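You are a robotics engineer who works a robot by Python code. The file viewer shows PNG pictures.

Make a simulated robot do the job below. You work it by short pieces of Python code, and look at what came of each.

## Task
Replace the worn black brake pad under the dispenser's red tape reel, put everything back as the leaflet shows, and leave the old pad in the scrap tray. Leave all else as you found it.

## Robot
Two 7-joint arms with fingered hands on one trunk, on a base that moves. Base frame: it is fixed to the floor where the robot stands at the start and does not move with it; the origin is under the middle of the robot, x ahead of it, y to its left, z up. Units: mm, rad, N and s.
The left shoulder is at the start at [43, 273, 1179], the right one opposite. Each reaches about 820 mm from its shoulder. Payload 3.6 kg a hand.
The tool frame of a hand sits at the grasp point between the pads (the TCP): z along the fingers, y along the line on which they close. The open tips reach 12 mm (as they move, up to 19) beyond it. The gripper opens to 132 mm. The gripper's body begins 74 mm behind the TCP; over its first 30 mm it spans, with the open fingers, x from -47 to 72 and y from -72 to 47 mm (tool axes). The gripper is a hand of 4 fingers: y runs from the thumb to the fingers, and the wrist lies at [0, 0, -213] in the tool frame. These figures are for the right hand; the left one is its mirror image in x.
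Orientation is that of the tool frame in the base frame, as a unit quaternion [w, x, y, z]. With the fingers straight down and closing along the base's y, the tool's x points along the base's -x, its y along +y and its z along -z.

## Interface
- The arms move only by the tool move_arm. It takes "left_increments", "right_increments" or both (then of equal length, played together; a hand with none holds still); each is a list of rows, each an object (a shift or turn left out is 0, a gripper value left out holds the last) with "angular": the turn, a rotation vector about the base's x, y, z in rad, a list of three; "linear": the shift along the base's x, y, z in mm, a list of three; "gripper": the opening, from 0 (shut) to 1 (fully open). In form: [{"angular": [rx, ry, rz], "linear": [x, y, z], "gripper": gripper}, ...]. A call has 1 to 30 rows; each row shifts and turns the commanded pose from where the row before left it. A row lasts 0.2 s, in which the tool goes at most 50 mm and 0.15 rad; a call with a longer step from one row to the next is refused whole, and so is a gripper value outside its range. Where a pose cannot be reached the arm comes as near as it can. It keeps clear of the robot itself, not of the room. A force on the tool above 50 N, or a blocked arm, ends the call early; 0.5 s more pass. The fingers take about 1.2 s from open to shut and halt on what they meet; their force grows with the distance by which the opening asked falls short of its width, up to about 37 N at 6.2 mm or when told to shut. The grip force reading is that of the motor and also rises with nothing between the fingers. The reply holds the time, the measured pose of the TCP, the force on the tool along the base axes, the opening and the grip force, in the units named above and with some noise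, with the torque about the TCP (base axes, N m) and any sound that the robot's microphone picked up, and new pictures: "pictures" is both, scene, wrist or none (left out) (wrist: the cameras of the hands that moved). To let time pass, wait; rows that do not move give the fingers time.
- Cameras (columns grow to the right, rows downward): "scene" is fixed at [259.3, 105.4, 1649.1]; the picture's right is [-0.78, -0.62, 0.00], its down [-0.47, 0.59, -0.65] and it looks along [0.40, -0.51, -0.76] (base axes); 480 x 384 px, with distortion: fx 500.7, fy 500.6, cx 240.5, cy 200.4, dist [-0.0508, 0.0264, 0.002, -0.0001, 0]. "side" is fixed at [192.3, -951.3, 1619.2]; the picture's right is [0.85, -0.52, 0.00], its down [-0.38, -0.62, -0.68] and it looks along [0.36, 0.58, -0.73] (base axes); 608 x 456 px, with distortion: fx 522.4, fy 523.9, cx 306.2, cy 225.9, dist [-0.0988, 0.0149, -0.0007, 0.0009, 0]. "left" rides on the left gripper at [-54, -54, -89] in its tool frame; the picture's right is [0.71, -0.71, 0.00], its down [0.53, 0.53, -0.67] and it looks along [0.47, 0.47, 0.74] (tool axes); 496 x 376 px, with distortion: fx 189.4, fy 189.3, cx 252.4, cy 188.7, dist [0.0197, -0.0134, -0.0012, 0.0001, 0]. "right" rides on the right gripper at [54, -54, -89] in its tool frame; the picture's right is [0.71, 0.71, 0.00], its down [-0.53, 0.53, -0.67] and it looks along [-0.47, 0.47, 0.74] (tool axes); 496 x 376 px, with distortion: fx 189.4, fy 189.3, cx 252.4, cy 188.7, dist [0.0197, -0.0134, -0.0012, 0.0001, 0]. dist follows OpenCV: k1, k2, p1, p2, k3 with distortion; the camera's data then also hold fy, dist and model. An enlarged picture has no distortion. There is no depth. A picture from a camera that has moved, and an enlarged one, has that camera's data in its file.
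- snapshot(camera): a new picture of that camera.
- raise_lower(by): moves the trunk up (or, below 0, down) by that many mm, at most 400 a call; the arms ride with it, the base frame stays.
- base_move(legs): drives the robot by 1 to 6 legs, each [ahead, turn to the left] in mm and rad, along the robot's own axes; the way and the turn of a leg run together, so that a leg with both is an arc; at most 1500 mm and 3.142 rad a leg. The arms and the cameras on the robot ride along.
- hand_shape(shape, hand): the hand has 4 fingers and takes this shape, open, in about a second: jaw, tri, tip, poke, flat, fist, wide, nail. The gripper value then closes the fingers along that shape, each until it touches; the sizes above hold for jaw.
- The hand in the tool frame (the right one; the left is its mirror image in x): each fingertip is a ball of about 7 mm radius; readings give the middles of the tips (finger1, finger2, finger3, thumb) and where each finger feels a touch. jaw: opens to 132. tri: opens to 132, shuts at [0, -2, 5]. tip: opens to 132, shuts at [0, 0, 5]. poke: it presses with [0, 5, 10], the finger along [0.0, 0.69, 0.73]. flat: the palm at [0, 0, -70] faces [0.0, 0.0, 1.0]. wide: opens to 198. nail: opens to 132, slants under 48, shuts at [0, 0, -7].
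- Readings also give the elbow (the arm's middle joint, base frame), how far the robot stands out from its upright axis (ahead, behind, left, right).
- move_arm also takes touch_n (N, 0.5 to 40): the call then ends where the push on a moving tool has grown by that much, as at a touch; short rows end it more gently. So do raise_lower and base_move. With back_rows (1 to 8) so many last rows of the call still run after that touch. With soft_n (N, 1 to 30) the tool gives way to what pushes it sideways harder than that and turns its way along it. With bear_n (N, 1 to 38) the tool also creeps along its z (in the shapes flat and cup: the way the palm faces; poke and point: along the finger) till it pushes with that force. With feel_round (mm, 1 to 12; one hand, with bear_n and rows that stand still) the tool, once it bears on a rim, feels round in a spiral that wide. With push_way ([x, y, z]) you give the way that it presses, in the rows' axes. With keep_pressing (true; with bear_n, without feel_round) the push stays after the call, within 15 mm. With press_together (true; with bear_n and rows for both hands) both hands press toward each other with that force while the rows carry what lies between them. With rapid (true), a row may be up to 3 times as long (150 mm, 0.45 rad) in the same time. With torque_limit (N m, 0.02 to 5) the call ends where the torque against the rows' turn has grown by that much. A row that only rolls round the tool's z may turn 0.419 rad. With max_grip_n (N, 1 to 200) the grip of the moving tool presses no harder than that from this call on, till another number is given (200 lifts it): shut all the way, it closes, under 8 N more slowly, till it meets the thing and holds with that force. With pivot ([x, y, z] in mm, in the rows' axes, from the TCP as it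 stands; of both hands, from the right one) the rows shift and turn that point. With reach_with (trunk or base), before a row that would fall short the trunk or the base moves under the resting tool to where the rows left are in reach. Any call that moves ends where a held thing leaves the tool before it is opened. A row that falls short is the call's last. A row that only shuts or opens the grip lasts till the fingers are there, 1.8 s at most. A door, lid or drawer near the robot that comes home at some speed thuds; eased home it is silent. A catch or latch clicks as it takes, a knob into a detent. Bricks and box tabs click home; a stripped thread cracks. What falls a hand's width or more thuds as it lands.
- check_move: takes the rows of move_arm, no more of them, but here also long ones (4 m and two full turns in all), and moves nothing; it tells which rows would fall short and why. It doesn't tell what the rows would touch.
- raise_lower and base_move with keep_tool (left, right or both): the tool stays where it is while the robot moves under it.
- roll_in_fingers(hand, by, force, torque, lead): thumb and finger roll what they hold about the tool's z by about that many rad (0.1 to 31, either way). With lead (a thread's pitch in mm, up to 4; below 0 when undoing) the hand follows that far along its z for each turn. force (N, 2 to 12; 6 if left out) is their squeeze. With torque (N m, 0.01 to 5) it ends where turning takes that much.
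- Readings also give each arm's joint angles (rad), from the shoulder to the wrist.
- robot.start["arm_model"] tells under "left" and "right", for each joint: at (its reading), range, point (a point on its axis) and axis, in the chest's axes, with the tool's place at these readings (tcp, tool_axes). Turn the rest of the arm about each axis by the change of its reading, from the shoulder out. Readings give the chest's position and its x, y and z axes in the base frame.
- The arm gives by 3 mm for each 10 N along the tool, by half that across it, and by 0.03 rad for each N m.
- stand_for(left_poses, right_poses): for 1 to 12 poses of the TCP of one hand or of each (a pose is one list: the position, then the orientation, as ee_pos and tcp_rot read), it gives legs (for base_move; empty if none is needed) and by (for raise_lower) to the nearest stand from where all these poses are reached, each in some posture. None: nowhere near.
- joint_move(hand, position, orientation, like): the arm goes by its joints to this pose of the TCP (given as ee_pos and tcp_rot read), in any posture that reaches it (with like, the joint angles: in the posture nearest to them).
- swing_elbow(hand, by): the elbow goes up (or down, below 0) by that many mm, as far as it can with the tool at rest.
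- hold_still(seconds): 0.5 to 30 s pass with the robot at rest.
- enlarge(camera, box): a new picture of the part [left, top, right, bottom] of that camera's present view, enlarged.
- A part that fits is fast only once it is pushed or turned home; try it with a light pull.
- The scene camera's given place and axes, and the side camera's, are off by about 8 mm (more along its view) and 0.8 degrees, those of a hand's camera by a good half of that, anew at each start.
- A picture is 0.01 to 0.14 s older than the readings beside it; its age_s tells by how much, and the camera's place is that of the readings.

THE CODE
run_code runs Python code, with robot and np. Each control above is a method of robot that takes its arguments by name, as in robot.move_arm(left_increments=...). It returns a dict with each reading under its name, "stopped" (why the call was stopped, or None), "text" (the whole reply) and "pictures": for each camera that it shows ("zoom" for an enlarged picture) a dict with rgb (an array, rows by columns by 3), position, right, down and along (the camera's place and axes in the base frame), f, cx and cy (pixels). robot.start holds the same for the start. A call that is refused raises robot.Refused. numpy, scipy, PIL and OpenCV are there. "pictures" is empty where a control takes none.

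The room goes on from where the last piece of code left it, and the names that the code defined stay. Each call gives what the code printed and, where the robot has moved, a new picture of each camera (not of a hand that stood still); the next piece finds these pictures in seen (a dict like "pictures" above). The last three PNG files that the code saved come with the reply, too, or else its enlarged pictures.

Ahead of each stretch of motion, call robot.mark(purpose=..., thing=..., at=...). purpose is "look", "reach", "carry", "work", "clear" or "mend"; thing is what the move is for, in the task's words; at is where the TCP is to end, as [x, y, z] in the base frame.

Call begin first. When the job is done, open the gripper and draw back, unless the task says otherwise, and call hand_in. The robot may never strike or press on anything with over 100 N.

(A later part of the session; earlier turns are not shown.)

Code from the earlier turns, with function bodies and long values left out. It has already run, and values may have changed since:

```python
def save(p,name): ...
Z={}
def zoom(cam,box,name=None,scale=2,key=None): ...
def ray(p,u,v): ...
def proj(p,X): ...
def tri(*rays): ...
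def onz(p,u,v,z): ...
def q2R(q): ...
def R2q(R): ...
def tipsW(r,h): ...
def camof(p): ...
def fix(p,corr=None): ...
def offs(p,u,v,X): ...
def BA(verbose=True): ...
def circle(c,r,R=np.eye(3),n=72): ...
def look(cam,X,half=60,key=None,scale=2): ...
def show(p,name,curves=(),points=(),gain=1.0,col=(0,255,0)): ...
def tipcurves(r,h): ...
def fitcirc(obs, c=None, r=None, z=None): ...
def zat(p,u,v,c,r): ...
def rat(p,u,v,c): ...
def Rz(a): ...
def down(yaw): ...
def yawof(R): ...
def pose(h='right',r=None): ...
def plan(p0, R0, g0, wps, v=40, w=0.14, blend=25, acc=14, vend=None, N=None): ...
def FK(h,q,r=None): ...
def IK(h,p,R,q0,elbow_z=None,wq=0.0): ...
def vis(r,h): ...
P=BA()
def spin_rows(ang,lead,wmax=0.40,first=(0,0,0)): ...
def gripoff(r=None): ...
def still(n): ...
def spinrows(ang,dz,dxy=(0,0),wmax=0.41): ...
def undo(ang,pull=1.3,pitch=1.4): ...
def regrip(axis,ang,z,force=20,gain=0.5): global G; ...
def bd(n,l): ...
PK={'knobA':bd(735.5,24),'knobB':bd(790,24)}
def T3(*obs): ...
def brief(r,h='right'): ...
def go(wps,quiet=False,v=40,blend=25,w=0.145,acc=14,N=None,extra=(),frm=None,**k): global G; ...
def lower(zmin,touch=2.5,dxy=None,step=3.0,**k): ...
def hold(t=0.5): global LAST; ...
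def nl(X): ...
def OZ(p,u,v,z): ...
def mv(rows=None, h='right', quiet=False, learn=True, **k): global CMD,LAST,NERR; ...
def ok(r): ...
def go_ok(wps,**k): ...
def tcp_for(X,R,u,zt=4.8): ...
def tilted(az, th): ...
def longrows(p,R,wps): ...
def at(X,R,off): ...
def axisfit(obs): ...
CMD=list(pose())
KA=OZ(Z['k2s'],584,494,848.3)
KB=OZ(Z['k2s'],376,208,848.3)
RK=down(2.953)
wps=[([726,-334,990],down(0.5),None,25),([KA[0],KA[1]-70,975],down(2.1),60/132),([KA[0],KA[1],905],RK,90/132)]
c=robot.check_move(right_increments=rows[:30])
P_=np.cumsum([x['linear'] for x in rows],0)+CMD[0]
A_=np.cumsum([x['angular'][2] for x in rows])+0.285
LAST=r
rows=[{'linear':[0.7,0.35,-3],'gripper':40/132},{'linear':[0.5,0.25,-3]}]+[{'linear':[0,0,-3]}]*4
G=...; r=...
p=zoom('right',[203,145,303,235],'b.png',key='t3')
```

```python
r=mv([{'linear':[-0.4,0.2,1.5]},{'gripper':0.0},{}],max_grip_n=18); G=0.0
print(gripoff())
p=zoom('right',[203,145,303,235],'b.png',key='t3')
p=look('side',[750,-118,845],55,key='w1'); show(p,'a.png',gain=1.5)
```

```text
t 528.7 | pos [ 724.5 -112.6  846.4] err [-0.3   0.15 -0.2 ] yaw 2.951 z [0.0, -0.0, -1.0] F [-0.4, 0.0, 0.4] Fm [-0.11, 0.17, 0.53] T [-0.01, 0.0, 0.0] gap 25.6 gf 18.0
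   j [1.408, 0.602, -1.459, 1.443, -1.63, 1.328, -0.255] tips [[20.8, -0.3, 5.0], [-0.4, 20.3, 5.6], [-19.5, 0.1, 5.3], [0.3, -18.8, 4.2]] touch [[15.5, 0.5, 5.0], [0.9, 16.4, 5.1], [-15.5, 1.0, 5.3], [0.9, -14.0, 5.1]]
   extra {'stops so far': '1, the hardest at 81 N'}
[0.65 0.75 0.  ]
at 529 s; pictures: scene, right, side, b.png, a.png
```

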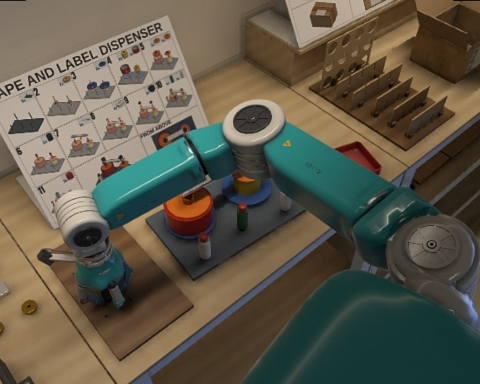

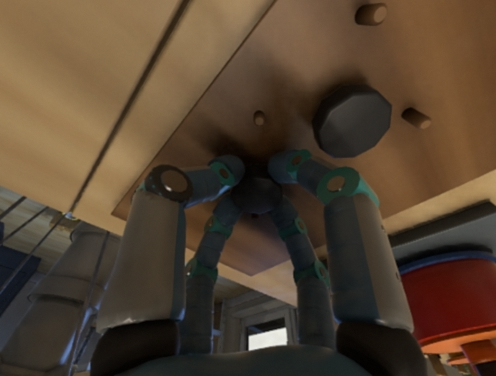

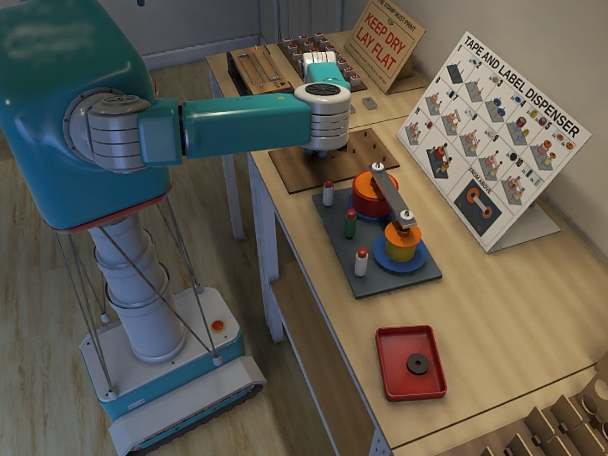

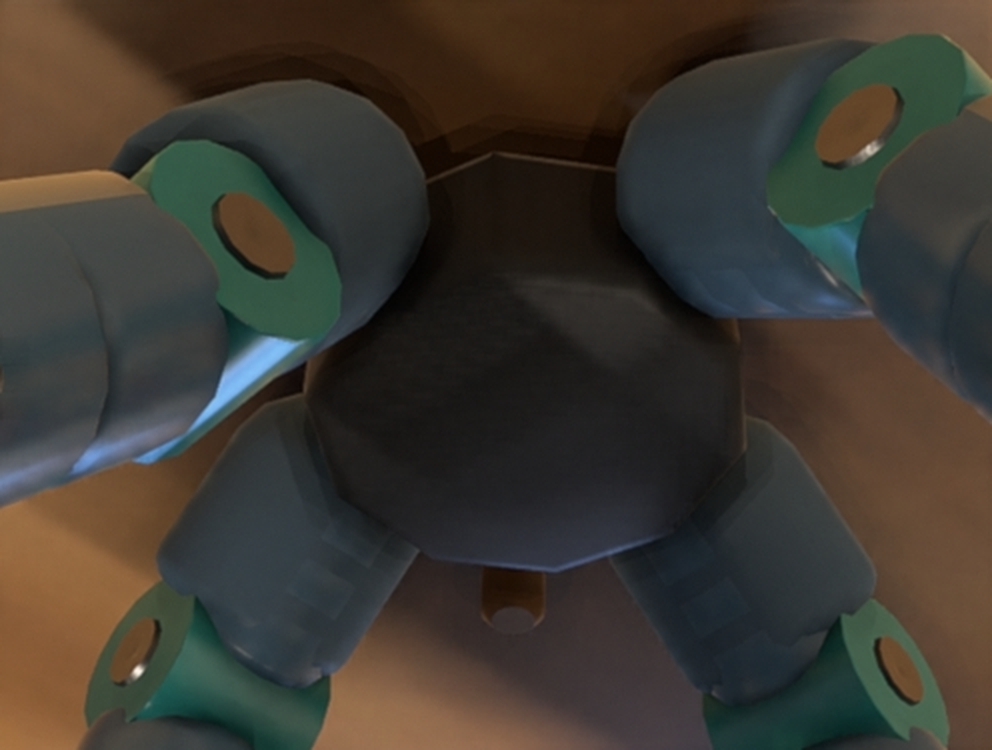

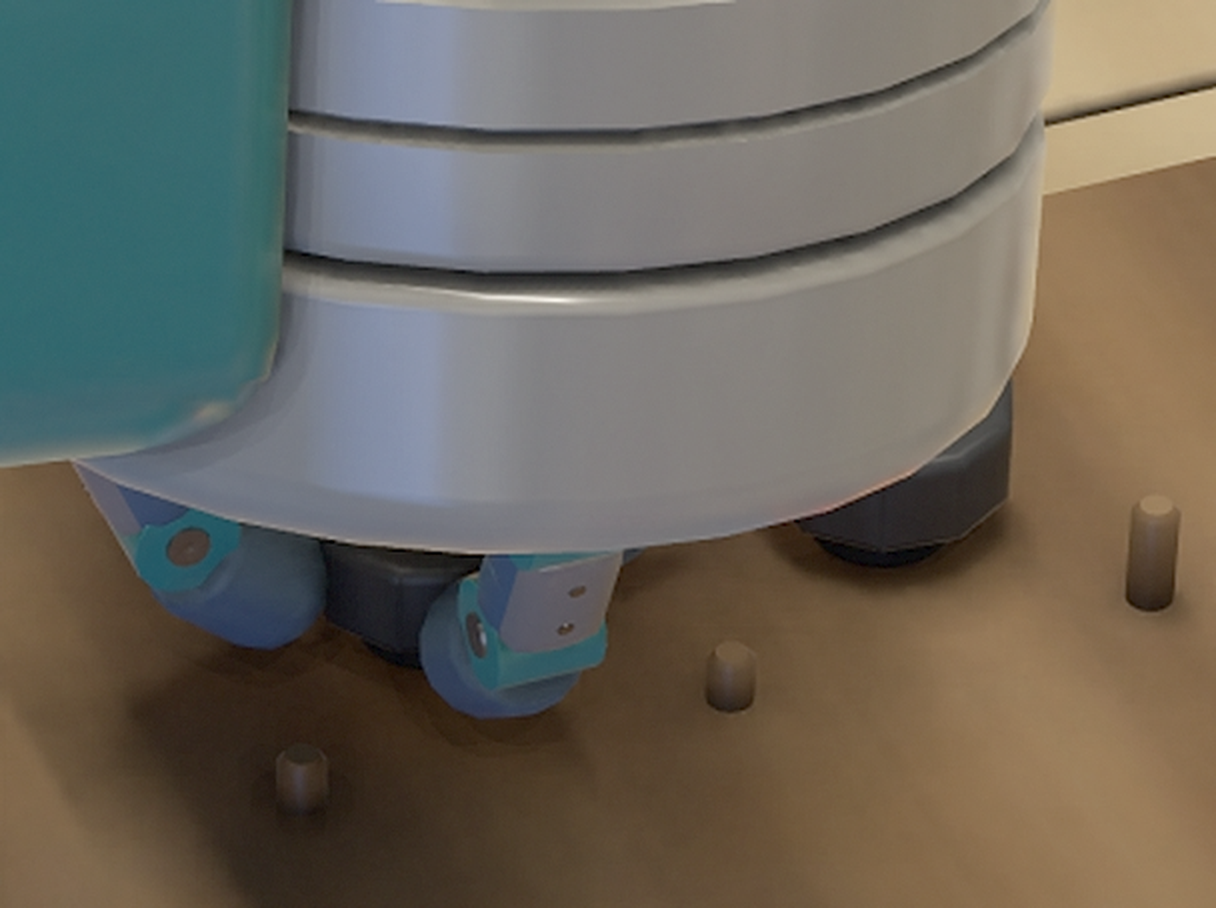

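```python
offK=np.array([0.65,0.8,0]); YS=4.95; RS=down(YS); PAr=np.array([727.8,-335.7,0]); T=PAr-RS@offK
robot.mark(purpose='carry',thing='black knob',at=[T[0],T[1],973])
wps=[(CMD[0]+[0,0,25],None,None,12),(CMD[0]+[0,-20,150],down(3.7),None),([T[0],T[1]+12,1002],RS,None),([T[0],T[1],979],RS,None,10)]
rows=plan(*CMD,G,wps,v=40,blend=[8,60,12],w=0.145,acc=12)
c=robot.check_move(right_increments=rows[:30]); print(len(rows),c['text'][:130].split('\n')[0])
if c['text'].startswith('every row'):
    go(wps,v=40,blend=[8,60,12],acc=12,extra=[{},{}])
    p=look('side',[728,-336,965],35,key='t1'); show(p,'a.png',gain=1.7)
    p=look('scene',[728,-336,965],35,key='t2'); show(p,'b.png',gain=1.7)
    p=zoom('right',[203,135,303,225],key='t3'); show(p,'c.png',gain=1.7)
```

```text
21 every row is in reach
t 533.8 | pos [ 725.8 -335.8  980.7] err [-0.92  0.48  1.13] yaw -1.327 z [0.008, 0.001, -1.0] F [-0.2, 0.6, -0.4] Fm [-0.02, 0.21, -0.15] T [0.01, -0.04, -0.02] gap 26.0 gf 17.6
   j [1.382, 1.204, -1.227, 1.627, -1.473, 1.548, -2.663] tips [[20.8, -0.3, 5.0], [-0.8, 20.0, 3.5], [-18.0, 0.9, 5.0], [0.3, -18.8, 4.2]] touch [[15.7, 1.4, 5.4], [0.4, 17.2, 5.2], [-16.0, 1.2, 5.7], [1.3, -14.5, 4.7]]
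   extra {'stops so far': '1, the hardest at 81 N'}
at 534 s; pictures: scene, right, side, a.png, b.png, c.png
```

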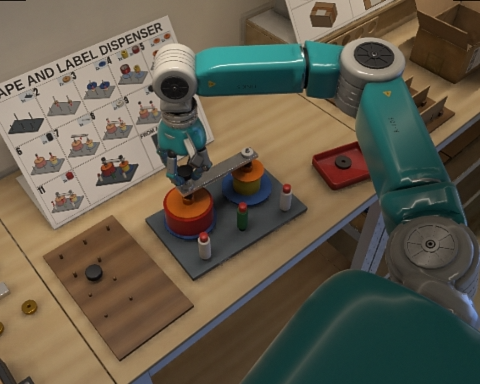

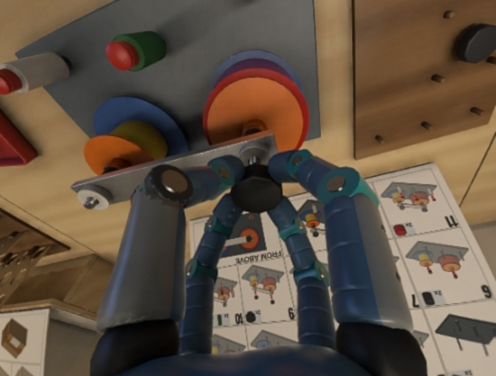

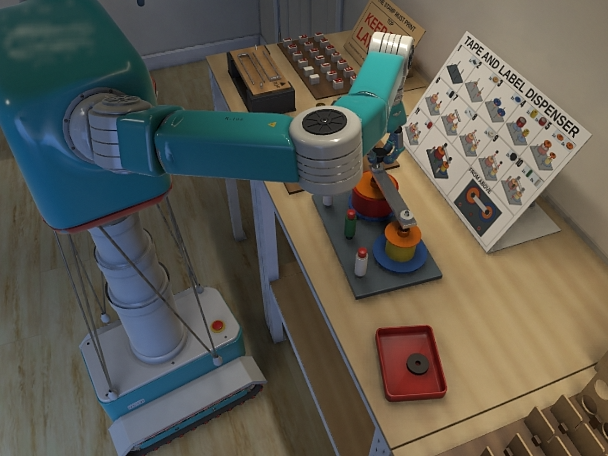

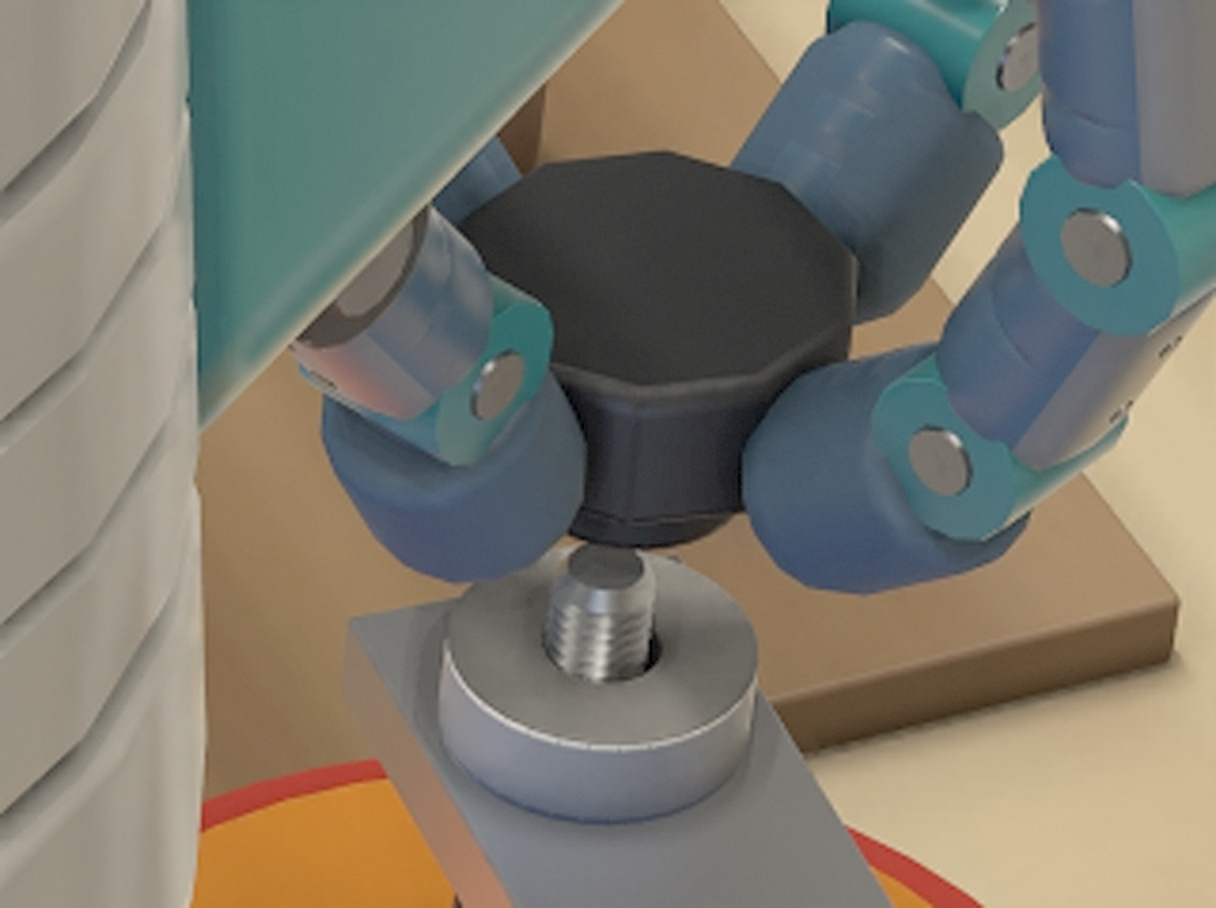

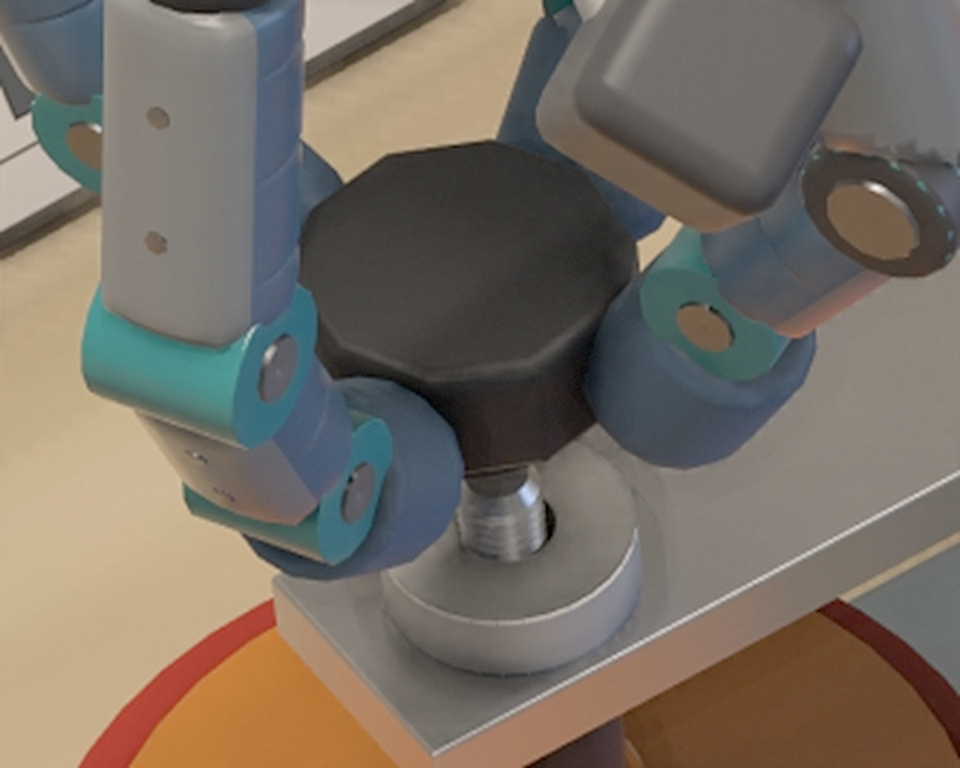

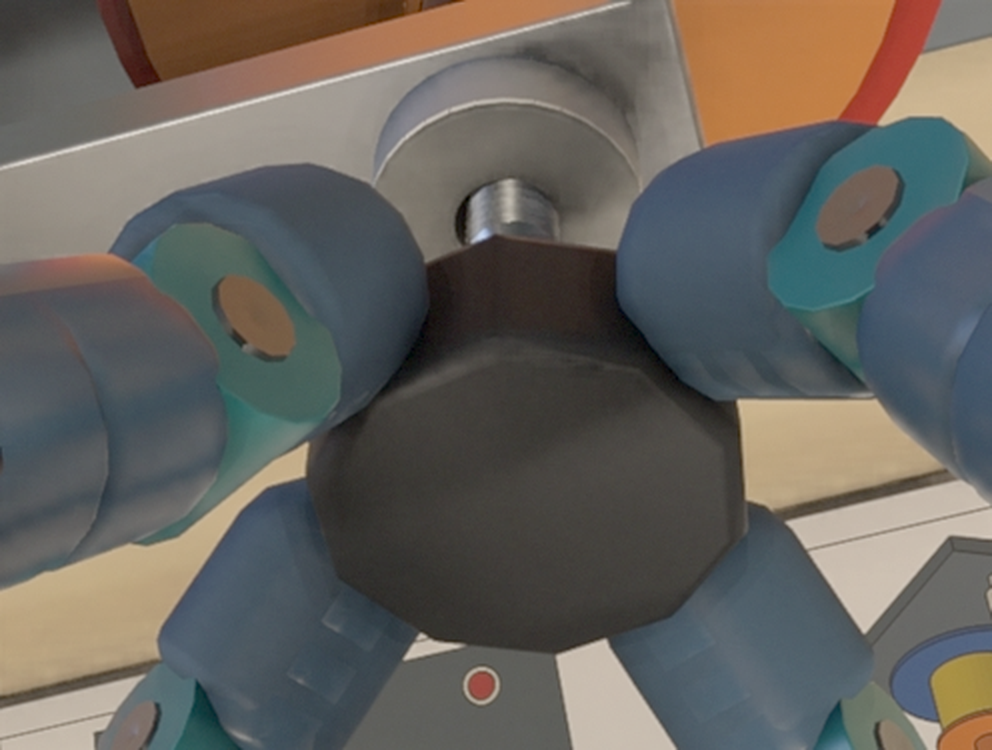

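```python
H,res=T3((Z['t1'],650,269),(Z['t2'],469,256)); print(H,res)
Pt,res=T3((Z['t1'],606,566),(Z['t2'],497,477)); print(Pt,res)
ax,res=axisfit([(Z['t1'],606,566),(Z['t1'],598,640),(Z['t2'],502,530)]); print(ax,res)
print('vision says',ax-H[:2],'| CMD says',(T-CMD[0])[:2], 'pose says',(T-pose()[0])[:2])
def circ(c,r,n=60): 
    a=np.linspace(0,2*np.pi,n+1); return np.c_[c[0]+r*np.cos(a),c[1]+r*np.sin(a),np.full(n+1,c[2])]
cv=[circ(H,15.3),circ(H-[0,0,14],16),circ(H-[0,0,20.5],8.5)]
show(Z['t1'],'a.png',curves=cv,gain=2); show(Z['t2'],'b.png',curves=cv,gain=2)
```

```text
[ 729.   -335.69  982.85] [0.3, 0.3]
[ 728.47 -335.53  954.23] [0.3, 0.3]
[ 728.6  -335.72] [-0.05  0.05 -0.  ]
vision says [-0.39 -0.03] | CMD says [ 0.46 -0.24] pose says [ 1.38 -0.72]
at 534 s; pictures: a.png, b.png
```

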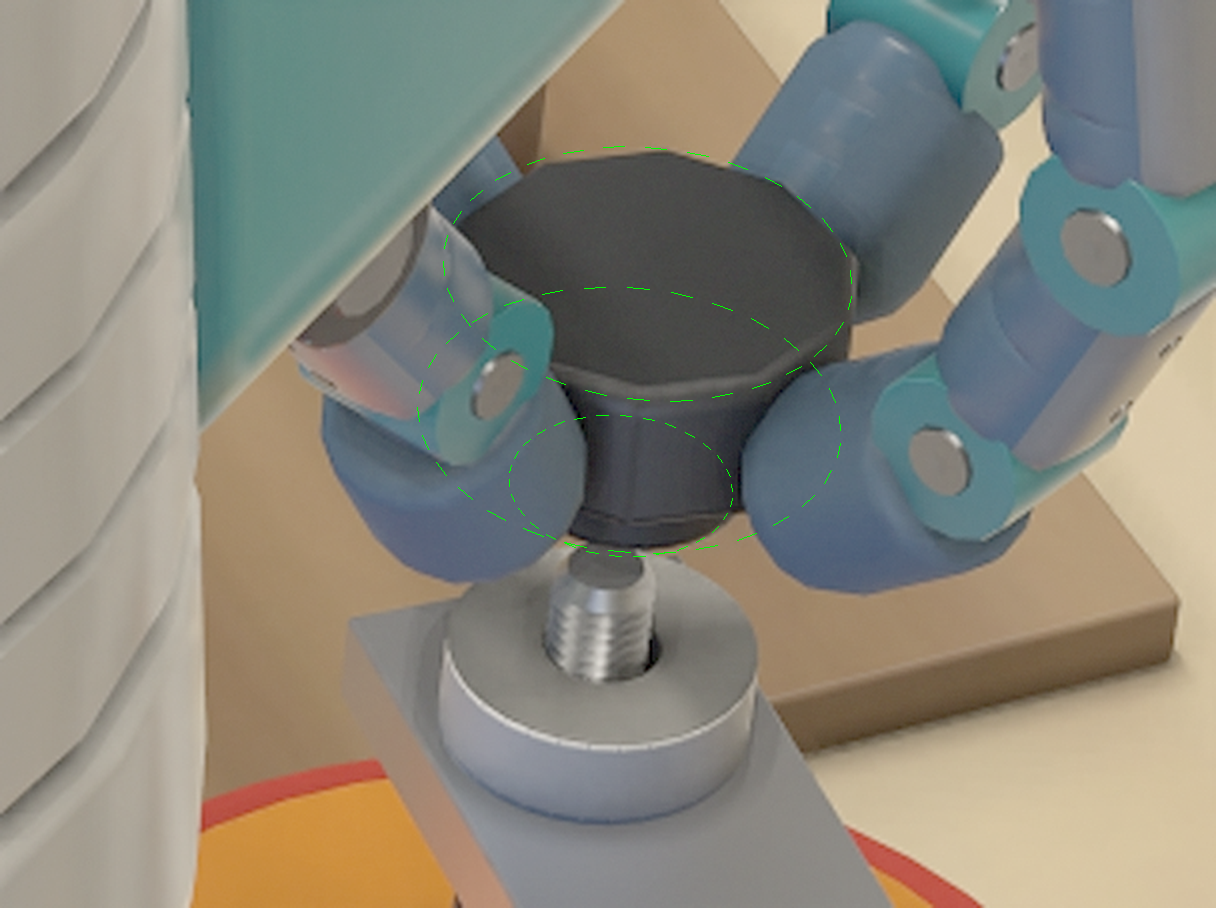

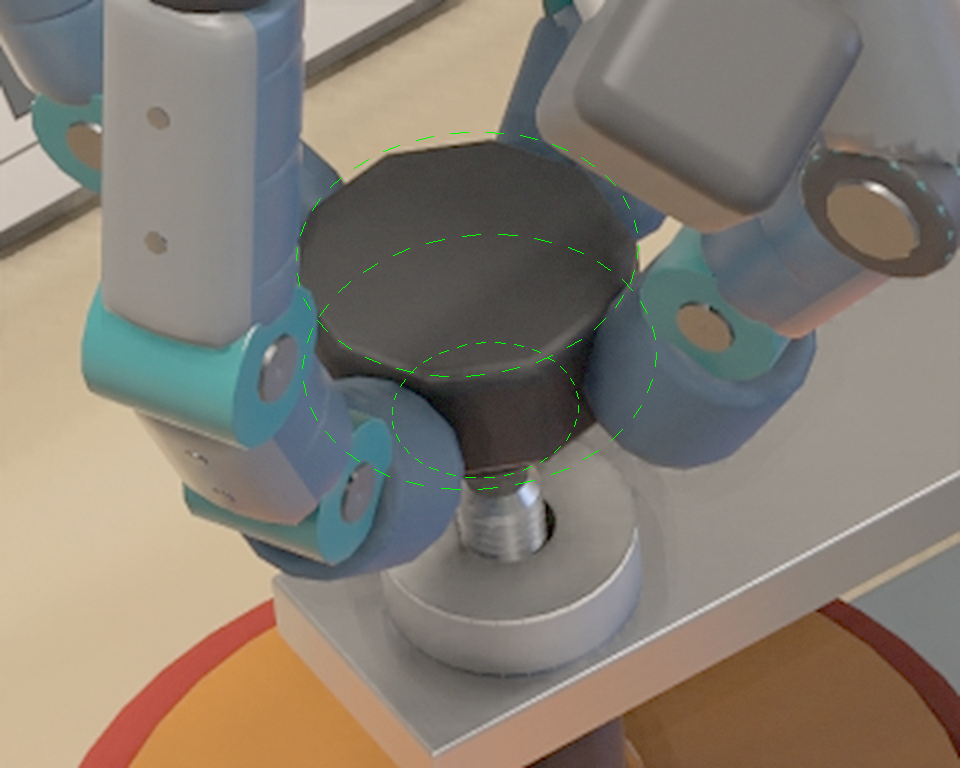

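```python
rows=[{'linear':[-0.4,0.1,-1.5],'angular':[0,0.005,0]}]+[{'linear':[0,0,-1.2]}]*9
r=mv(rows,touch_n=2.5)
p=look('side',[728,-336,960],35,key='t1'); show(p,'a.png',gain=1.7)
p=look('scene',[728,-336,960],35,key='t2'); show(p,'b.png',gain=1.7)
print(r['text'][-400:])
```

```text
t 535.8 | pos [ 727.4 -335.5  970.3] err [0. 0. 0.] yaw -1.330 z [0.001, 0.007, -1.0] F [-2.4, 0.0, 0.9] Fm None T [0.02, -0.01, 0.02] gap 26.4 gf 18.1
   j [1.365, 1.199, -1.23, 1.623, -1.475, 1.532, -2.669] tips [[20.8, -0.3, 5.0], [-0.8, 20.0, 3.5], [-18.0, 0.9, 5.0], [0.3, -18.8, 4.2]] touch [[16.4, 0.3, 5.2], [0.1, 16.1, 3.8], [-15.1, 1.1, 5.6], [1.0, -15.0, 4.6]]
   STOP stopped in row 7 (right hand): the force on the tool changed by as much as was asked; the commanded pose now lies on the row's line, as far along as the tool got
   extra {'stops so far': '1, the hardest at 81 N'}
x, y, heading: [229.3, -3.7, 0.004]
stands out: [553.0, 260.0, 626.0, 575.0]
chest position: [234.6, -0.7, 1148.3]
chest axes: [[0.9996, 0.0036, -0.0285], [-0.0036, 1.0, 0.0001], [0.0285, 0.0, 0.9996]]
stops so far: 1, the hardest at 81 N
stopped in row 7 (right hand): the force on the tool changed by as much as was asked; the commanded pose now lies on the row's line, as far along as the tool got
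at 536 s; pictures: scene, right, side, a.png, b.png
```

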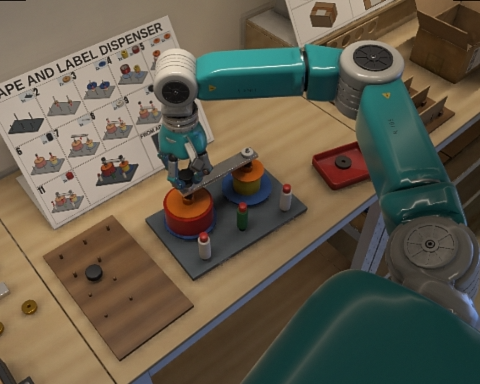

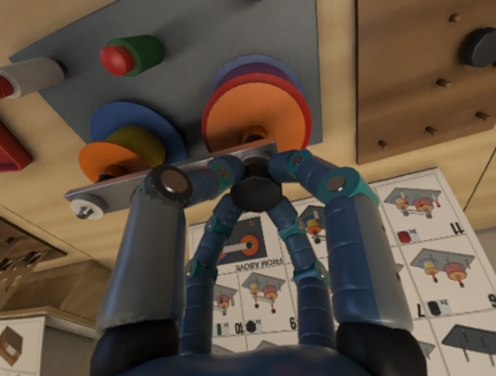

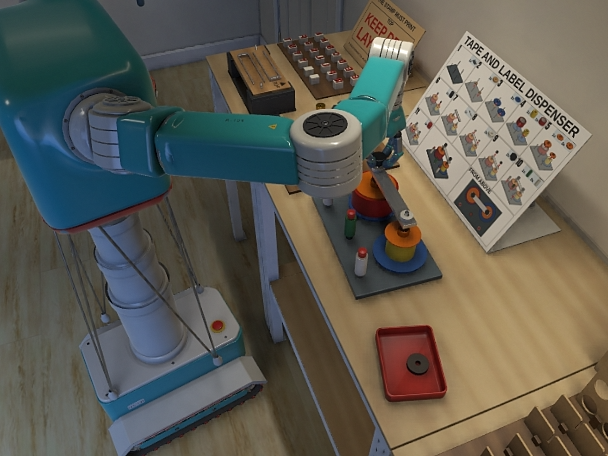

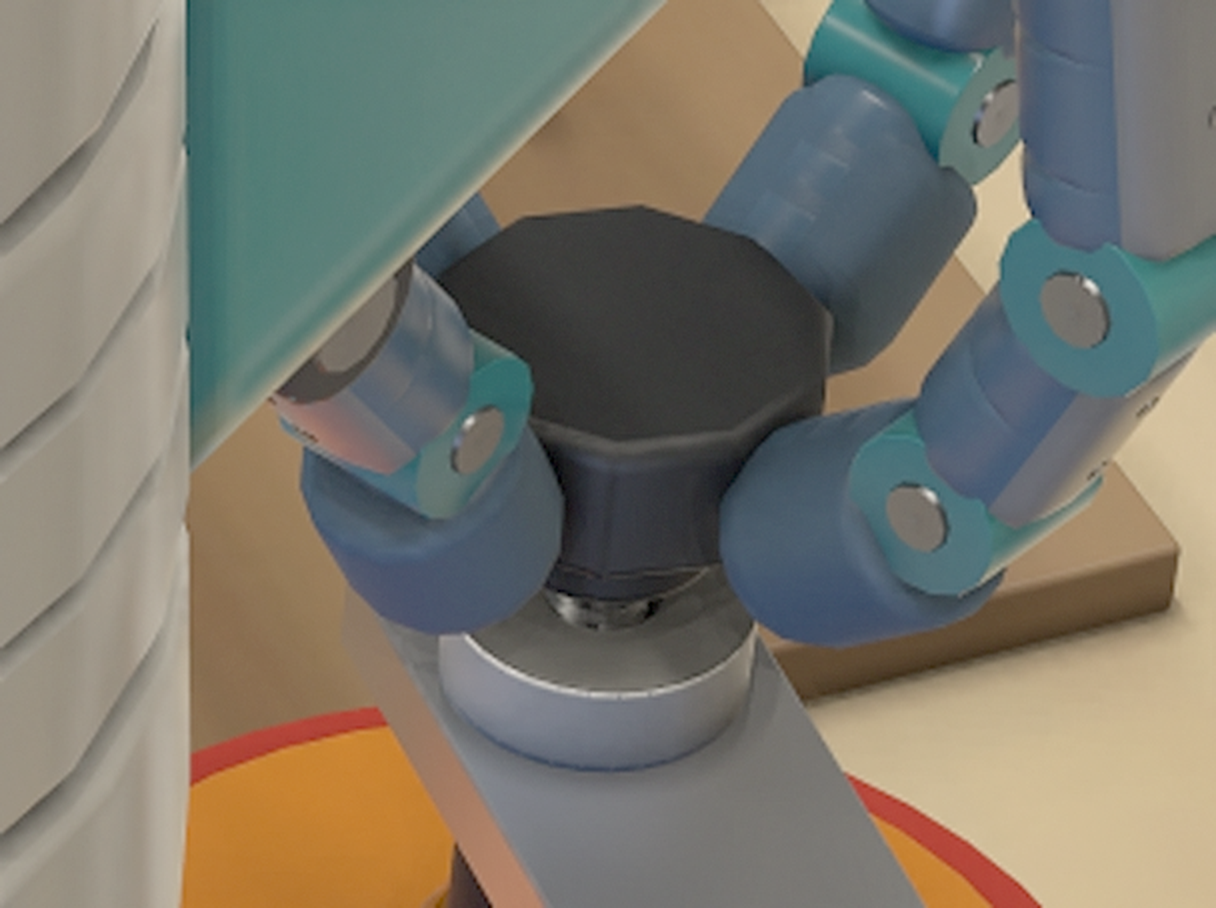

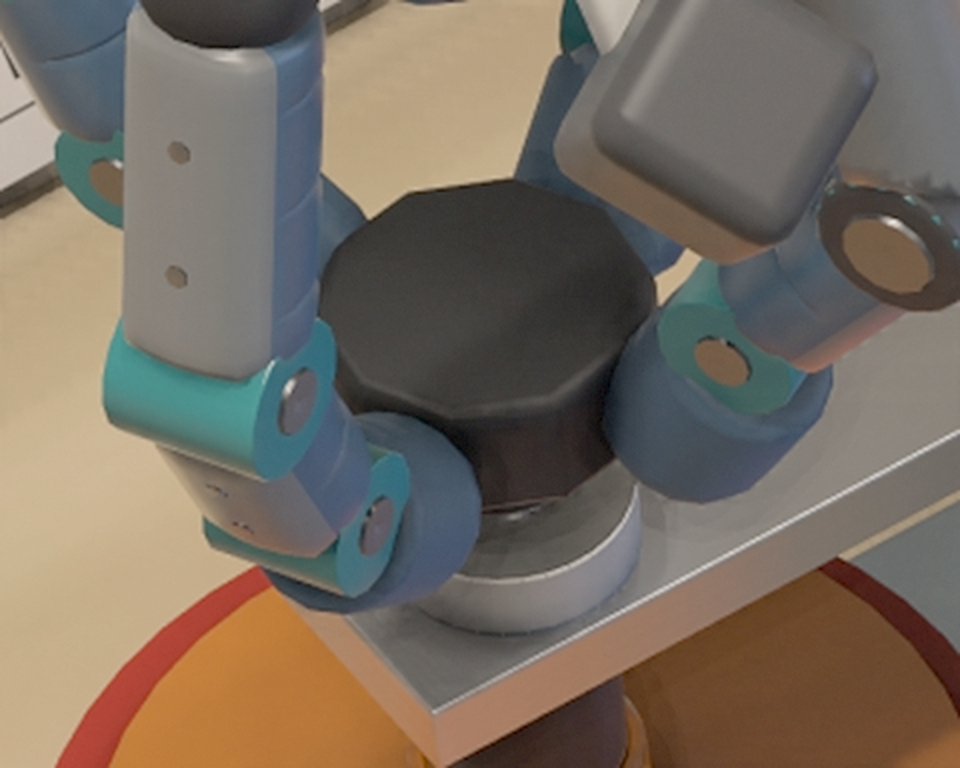

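```python
H0,res=T3((Z['t1'],626,324),(Z['t2'],489,294)); print(H0,res)
robot.mark(purpose='work',thing='black knob on post A',at=[727.8,-335.7,964])
p,R=pose(); off=R@np.array([0.8,0.7,0])
rows=[{'linear':[-0.6,0,0],'angular':[-0.004,0,0]}]+spinrows(-5.4,0)+still(2)
r=mv(rows,pivot=off.tolist(),bear_n=3,torque_limit=0.3)
print(r['text'].split('clock')[0], {k:v for k,v in r.items() if 'sound' in k or 'hear' in k})
p=look('side',[728,-336,960],35,key='t1'); show(p,'a.png',gain=1.7)
p=look('scene',[728,-336,960],35,key='t2'); show(p,'b.png',gain=1.7)
```

```text
[ 727.78 -335.87  973.2 ] [0.3, 0.3]
t 540.3 | pos [ 727.9 -336.1  971.3] err [0. 0. 0.] yaw -0.454 z [0.001, -0.004, -1.0] F [0.9, -2.9, 2.1] Fm [0.29, -2.39, 2.53] T [0.02, 0.0, 0.03] gap 26.3 gf 18.4
   j [1.393, 1.199, -1.274, 1.621, -1.468, 1.52, 2.742] tips [[20.8, -0.3, 5.0], [-0.8, 20.0, 3.5], [-19.3, 0.3, 4.8], [0.3, -18.8, 4.2]] touch [[15.9, 0.7, 5.0], [0.7, 15.5, 3.8], [-14.2, 0.4, 5.1], [1.2, -15.7, 5.1]]
   extra {'stops so far': '1, the hardest at 81 N'}
 {}
at 540 s; pictures: scene, right, side, a.png, b.png
```

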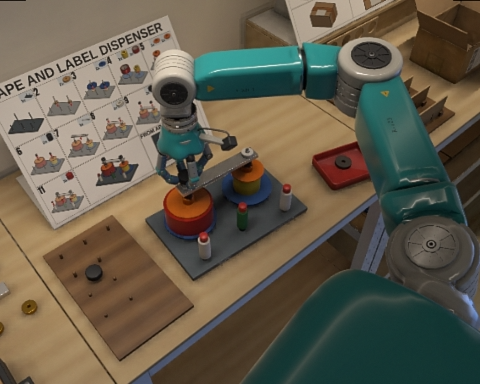

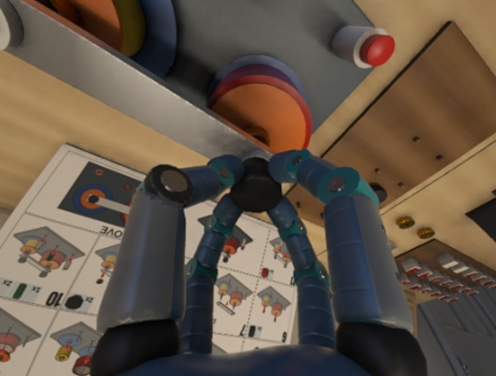

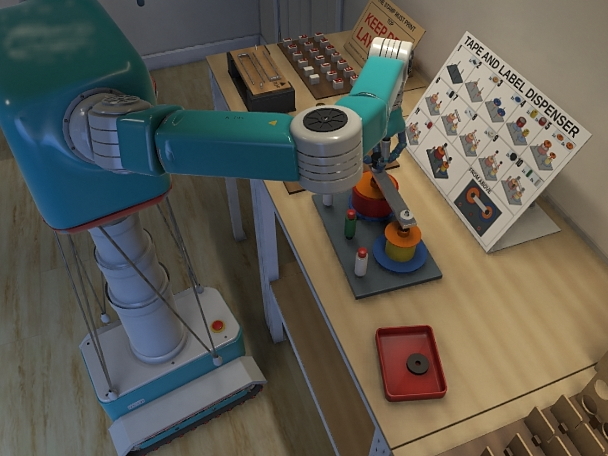

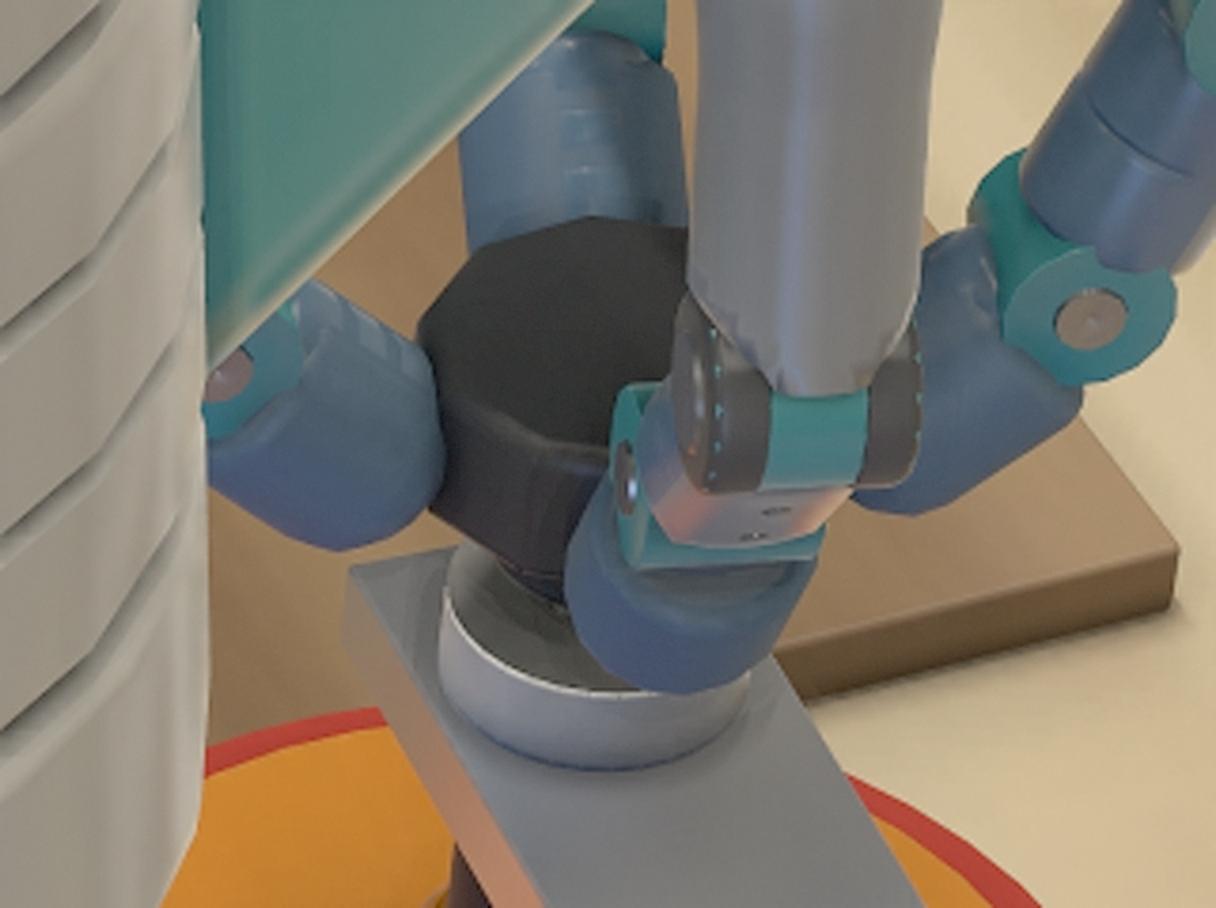

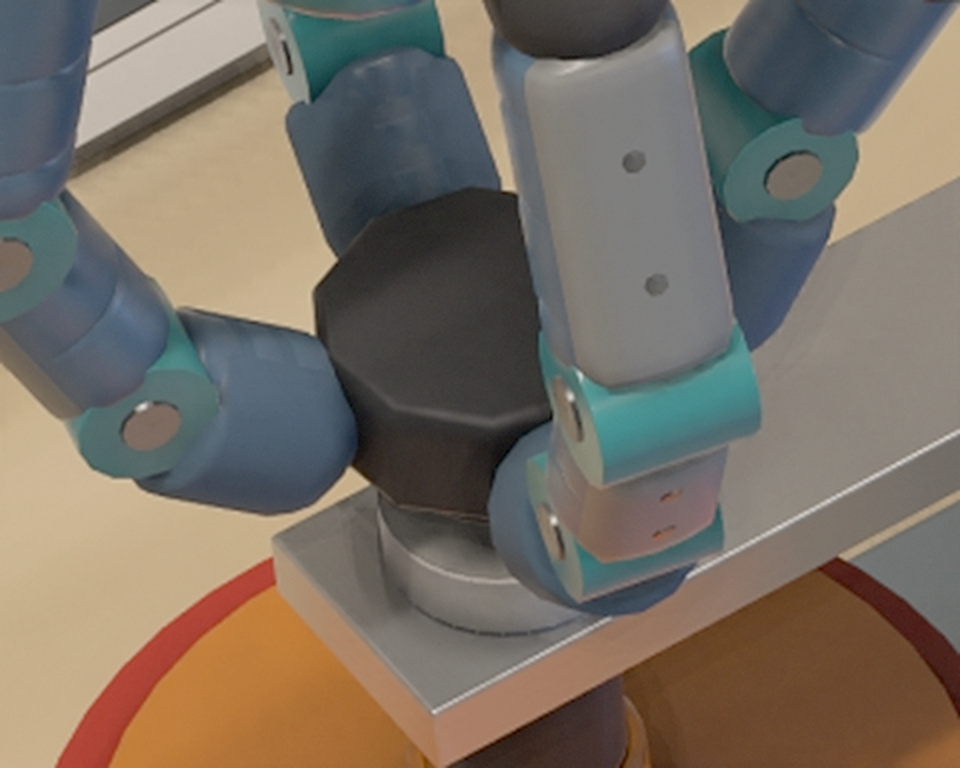

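```python
r=mv([{'linear':[0,-0.3,1.0]},{'linear':[0,0,1.0]},{},{},{}])
p=look('side',[728,-336,960],35,key='t1b'); 
a=Z['t1']['rgb'].astype(float).mean(2); b=Z['t1b']['rgb'].astype(float).mean(2)
show(p,'a.png',gain=1.7)
```

```text
t 541.8 | pos [ 728.  -336.2  971.5] err [ 0.05  0.1  -0.9 ] yaw -0.450 z [0.002, -0.002, -1.0] F [-2.0, -1.0, -0.7] Fm [-2.08, -1.11, 0.0] T [0.02, 0.07, -0.01] gap 26.3 gf 18.2
   j [1.391, 1.201, -1.272, 1.623, -1.466, 1.515, 2.737] tips [[20.8, -0.3, 5.0], [-0.8, 20.0, 3.5], [-17.8, 0.1, 5.0], [0.3, -18.8, 4.2]] touch [[16.2, 1.1, 6.0], [1.2, 15.8, 3.7], [-14.3, 0.8, 4.9], [0.7, -14.6, 5.3]]
   extra {'stops so far': '1, the hardest at 81 N'}
at 542 s; pictures: scene, side, a.png
```

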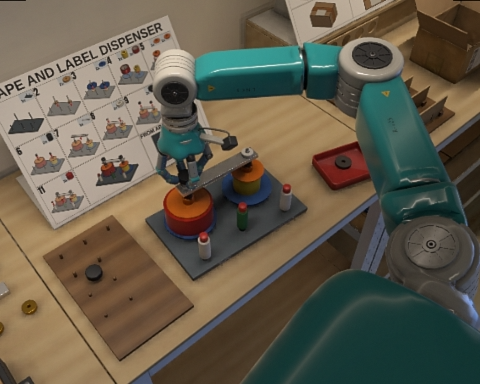

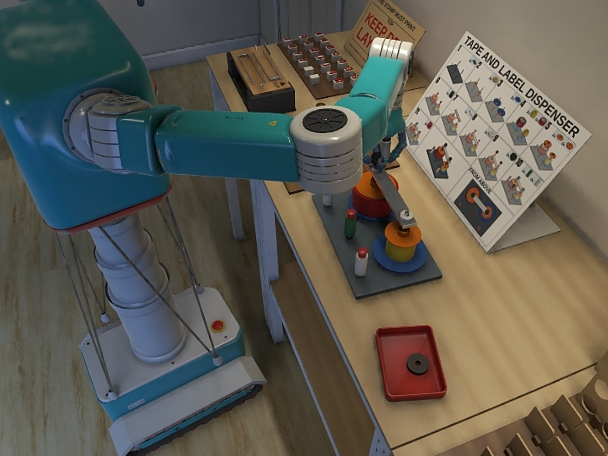

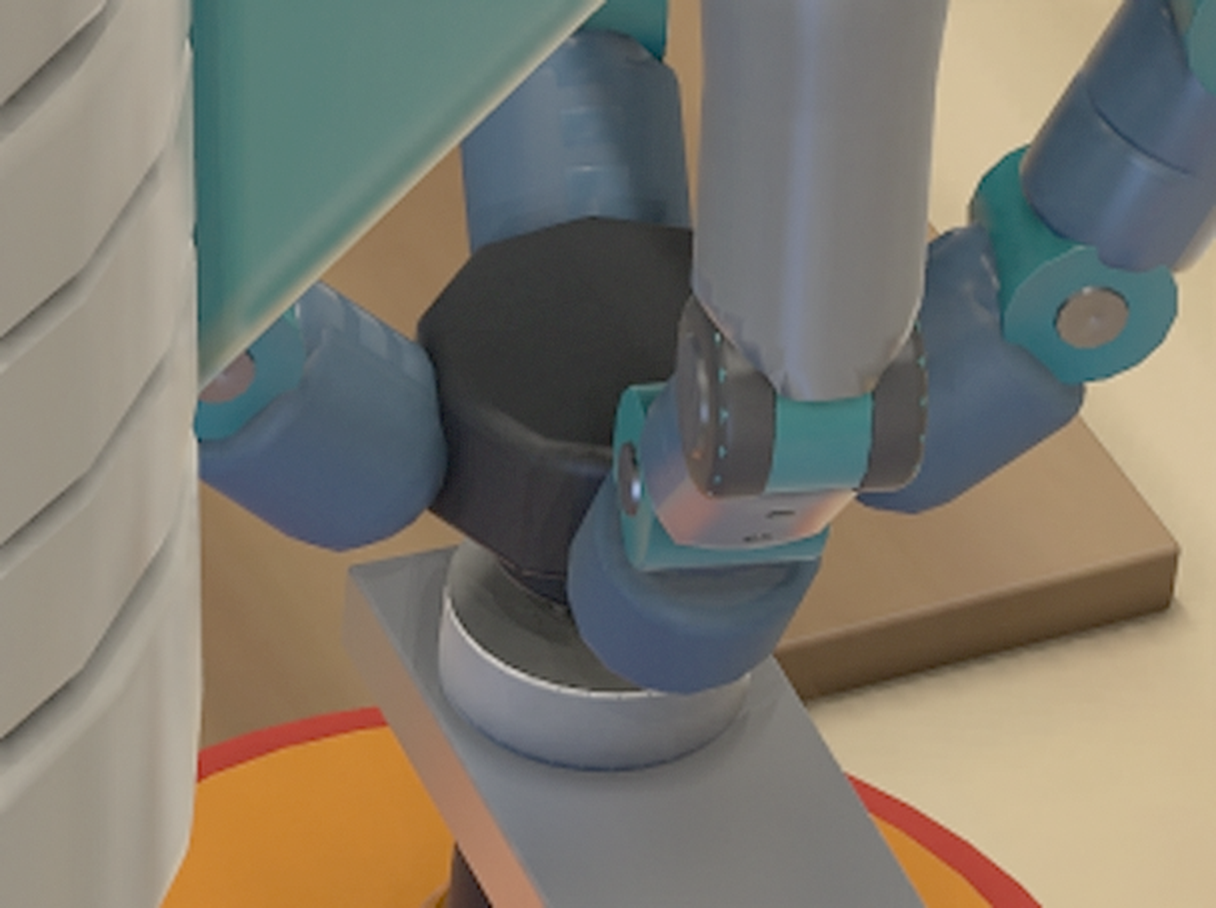

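```python
r=mv([{'linear':[-0.3,-0.2,1.5]},{},{},{}])
Fz=r['right_mean force'][2]
def doup(ang,lim,pitch=1.45,push=0.6):
    p,R=pose(); off=R@gripoff()
    r=mv(spinrows(-ang,-ang*pitch/6.283-push)+still(2),pivot=off.tolist(),torque_limit=lim)
    p,R=pose(); print('axis',(p+R@gripoff())[:2].round(1),'j7',r['right_joint angles'][6])
    return r
if Fz<-1.2:
    p,R=pose(); AXA=(p+R@gripoff())[:2]; print(AXA)
    j7=r['right_joint angles'][6]
    r=regrip(np.array([727.9,-335.7]),j7+2.72,970.5,force=18)
    r=doup(5.5,0.3)
    p=look('side',[728,-336,960],35,key='t1'); show(p,'a.png',gain=1.7)
```

```text
t 543.1 | pos [ 727.9 -336.1  971.8] err [ 0.25  0.4  -2.1 ] yaw -0.450 z [0.002, -0.002, -1.0] F [-1.5, -2.2, -5.1] Fm [-1.14, -1.72, -4.04] T [-0.02, 0.01, -0.01] gap 25.9 gf 18.1
   j [1.391, 1.203, -1.271, 1.625, -1.466, 1.517, 2.74] tips [[20.8, -0.3, 5.0], [-0.8, 20.0, 3.5], [-19.0, 0.1, 5.6], [0.3, -18.8, 4.2]] touch [[16.1, 1.2, 6.0], [0.7, 16.2, 4.1], [-15.1, 1.5, 4.9], [1.0, -15.2, 5.6]]
   extra {'stops so far': '1, the hardest at 81 N'}
[ 727.35 -335.17]
t 549.9 | pos [ 728.4 -335.7  969.5] err [ 0.56  0.49 -1.26] yaw -1.271 z [-0.003, 0.002, -1.0] F [0.1, 0.4, -0.6] Fm [0.27, 0.53, 0.45] T [0.0, 0.02, 0.04] gap 25.9 gf 18.5
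   j [1.292, 1.171, -1.138, 1.616, -1.529, 1.58, -2.721] tips [[20.8, -0.3, 5.0], [0.5, 18.9, 5.3], [-19.0, 0.1, 5.6], [0.3, -19.4, 4.7]] touch [[16.1, 0.2, 4.8], [0.5, 14.9, 5.9], [-15.0, -0.6, 5.0], [0.3, -16.1, 4.3]]
   extra {'stops so far': '1, the hardest at 81 N'}
t 553.6 | pos [ 728.2 -334.2  968.4] err [-0.04  1.05 -0.37] yaw -0.487 z [0.0, 0.002, -1.0] F [-1.9, -0.6, -1.4] Fm [-1.26, -0.27, -0.03] T [0.0, 0.02, 0.0] gap 26.5 gf 17.6
   j [1.312, 1.176, -1.189, 1.618, -1.517, 1.541, 2.775] tips [[20.8, -0.3, 5.0], [0.5, 18.9, 5.3], [-19.0, 0.1, 5.6], [-0.9, -21.0, 4.6]] touch [[15.6, 0.1, 5.0], [0.8, 14.4, 5.0], [-15.1, 0.1, 4.7], [0.5, -16.1, 5.6]]
   extra {'stops so far': '1, the hardest at 81 N'}
axis [ 726.9 -334.7] j7 2.775
at 554 s; pictures: scene, side, a.png
```

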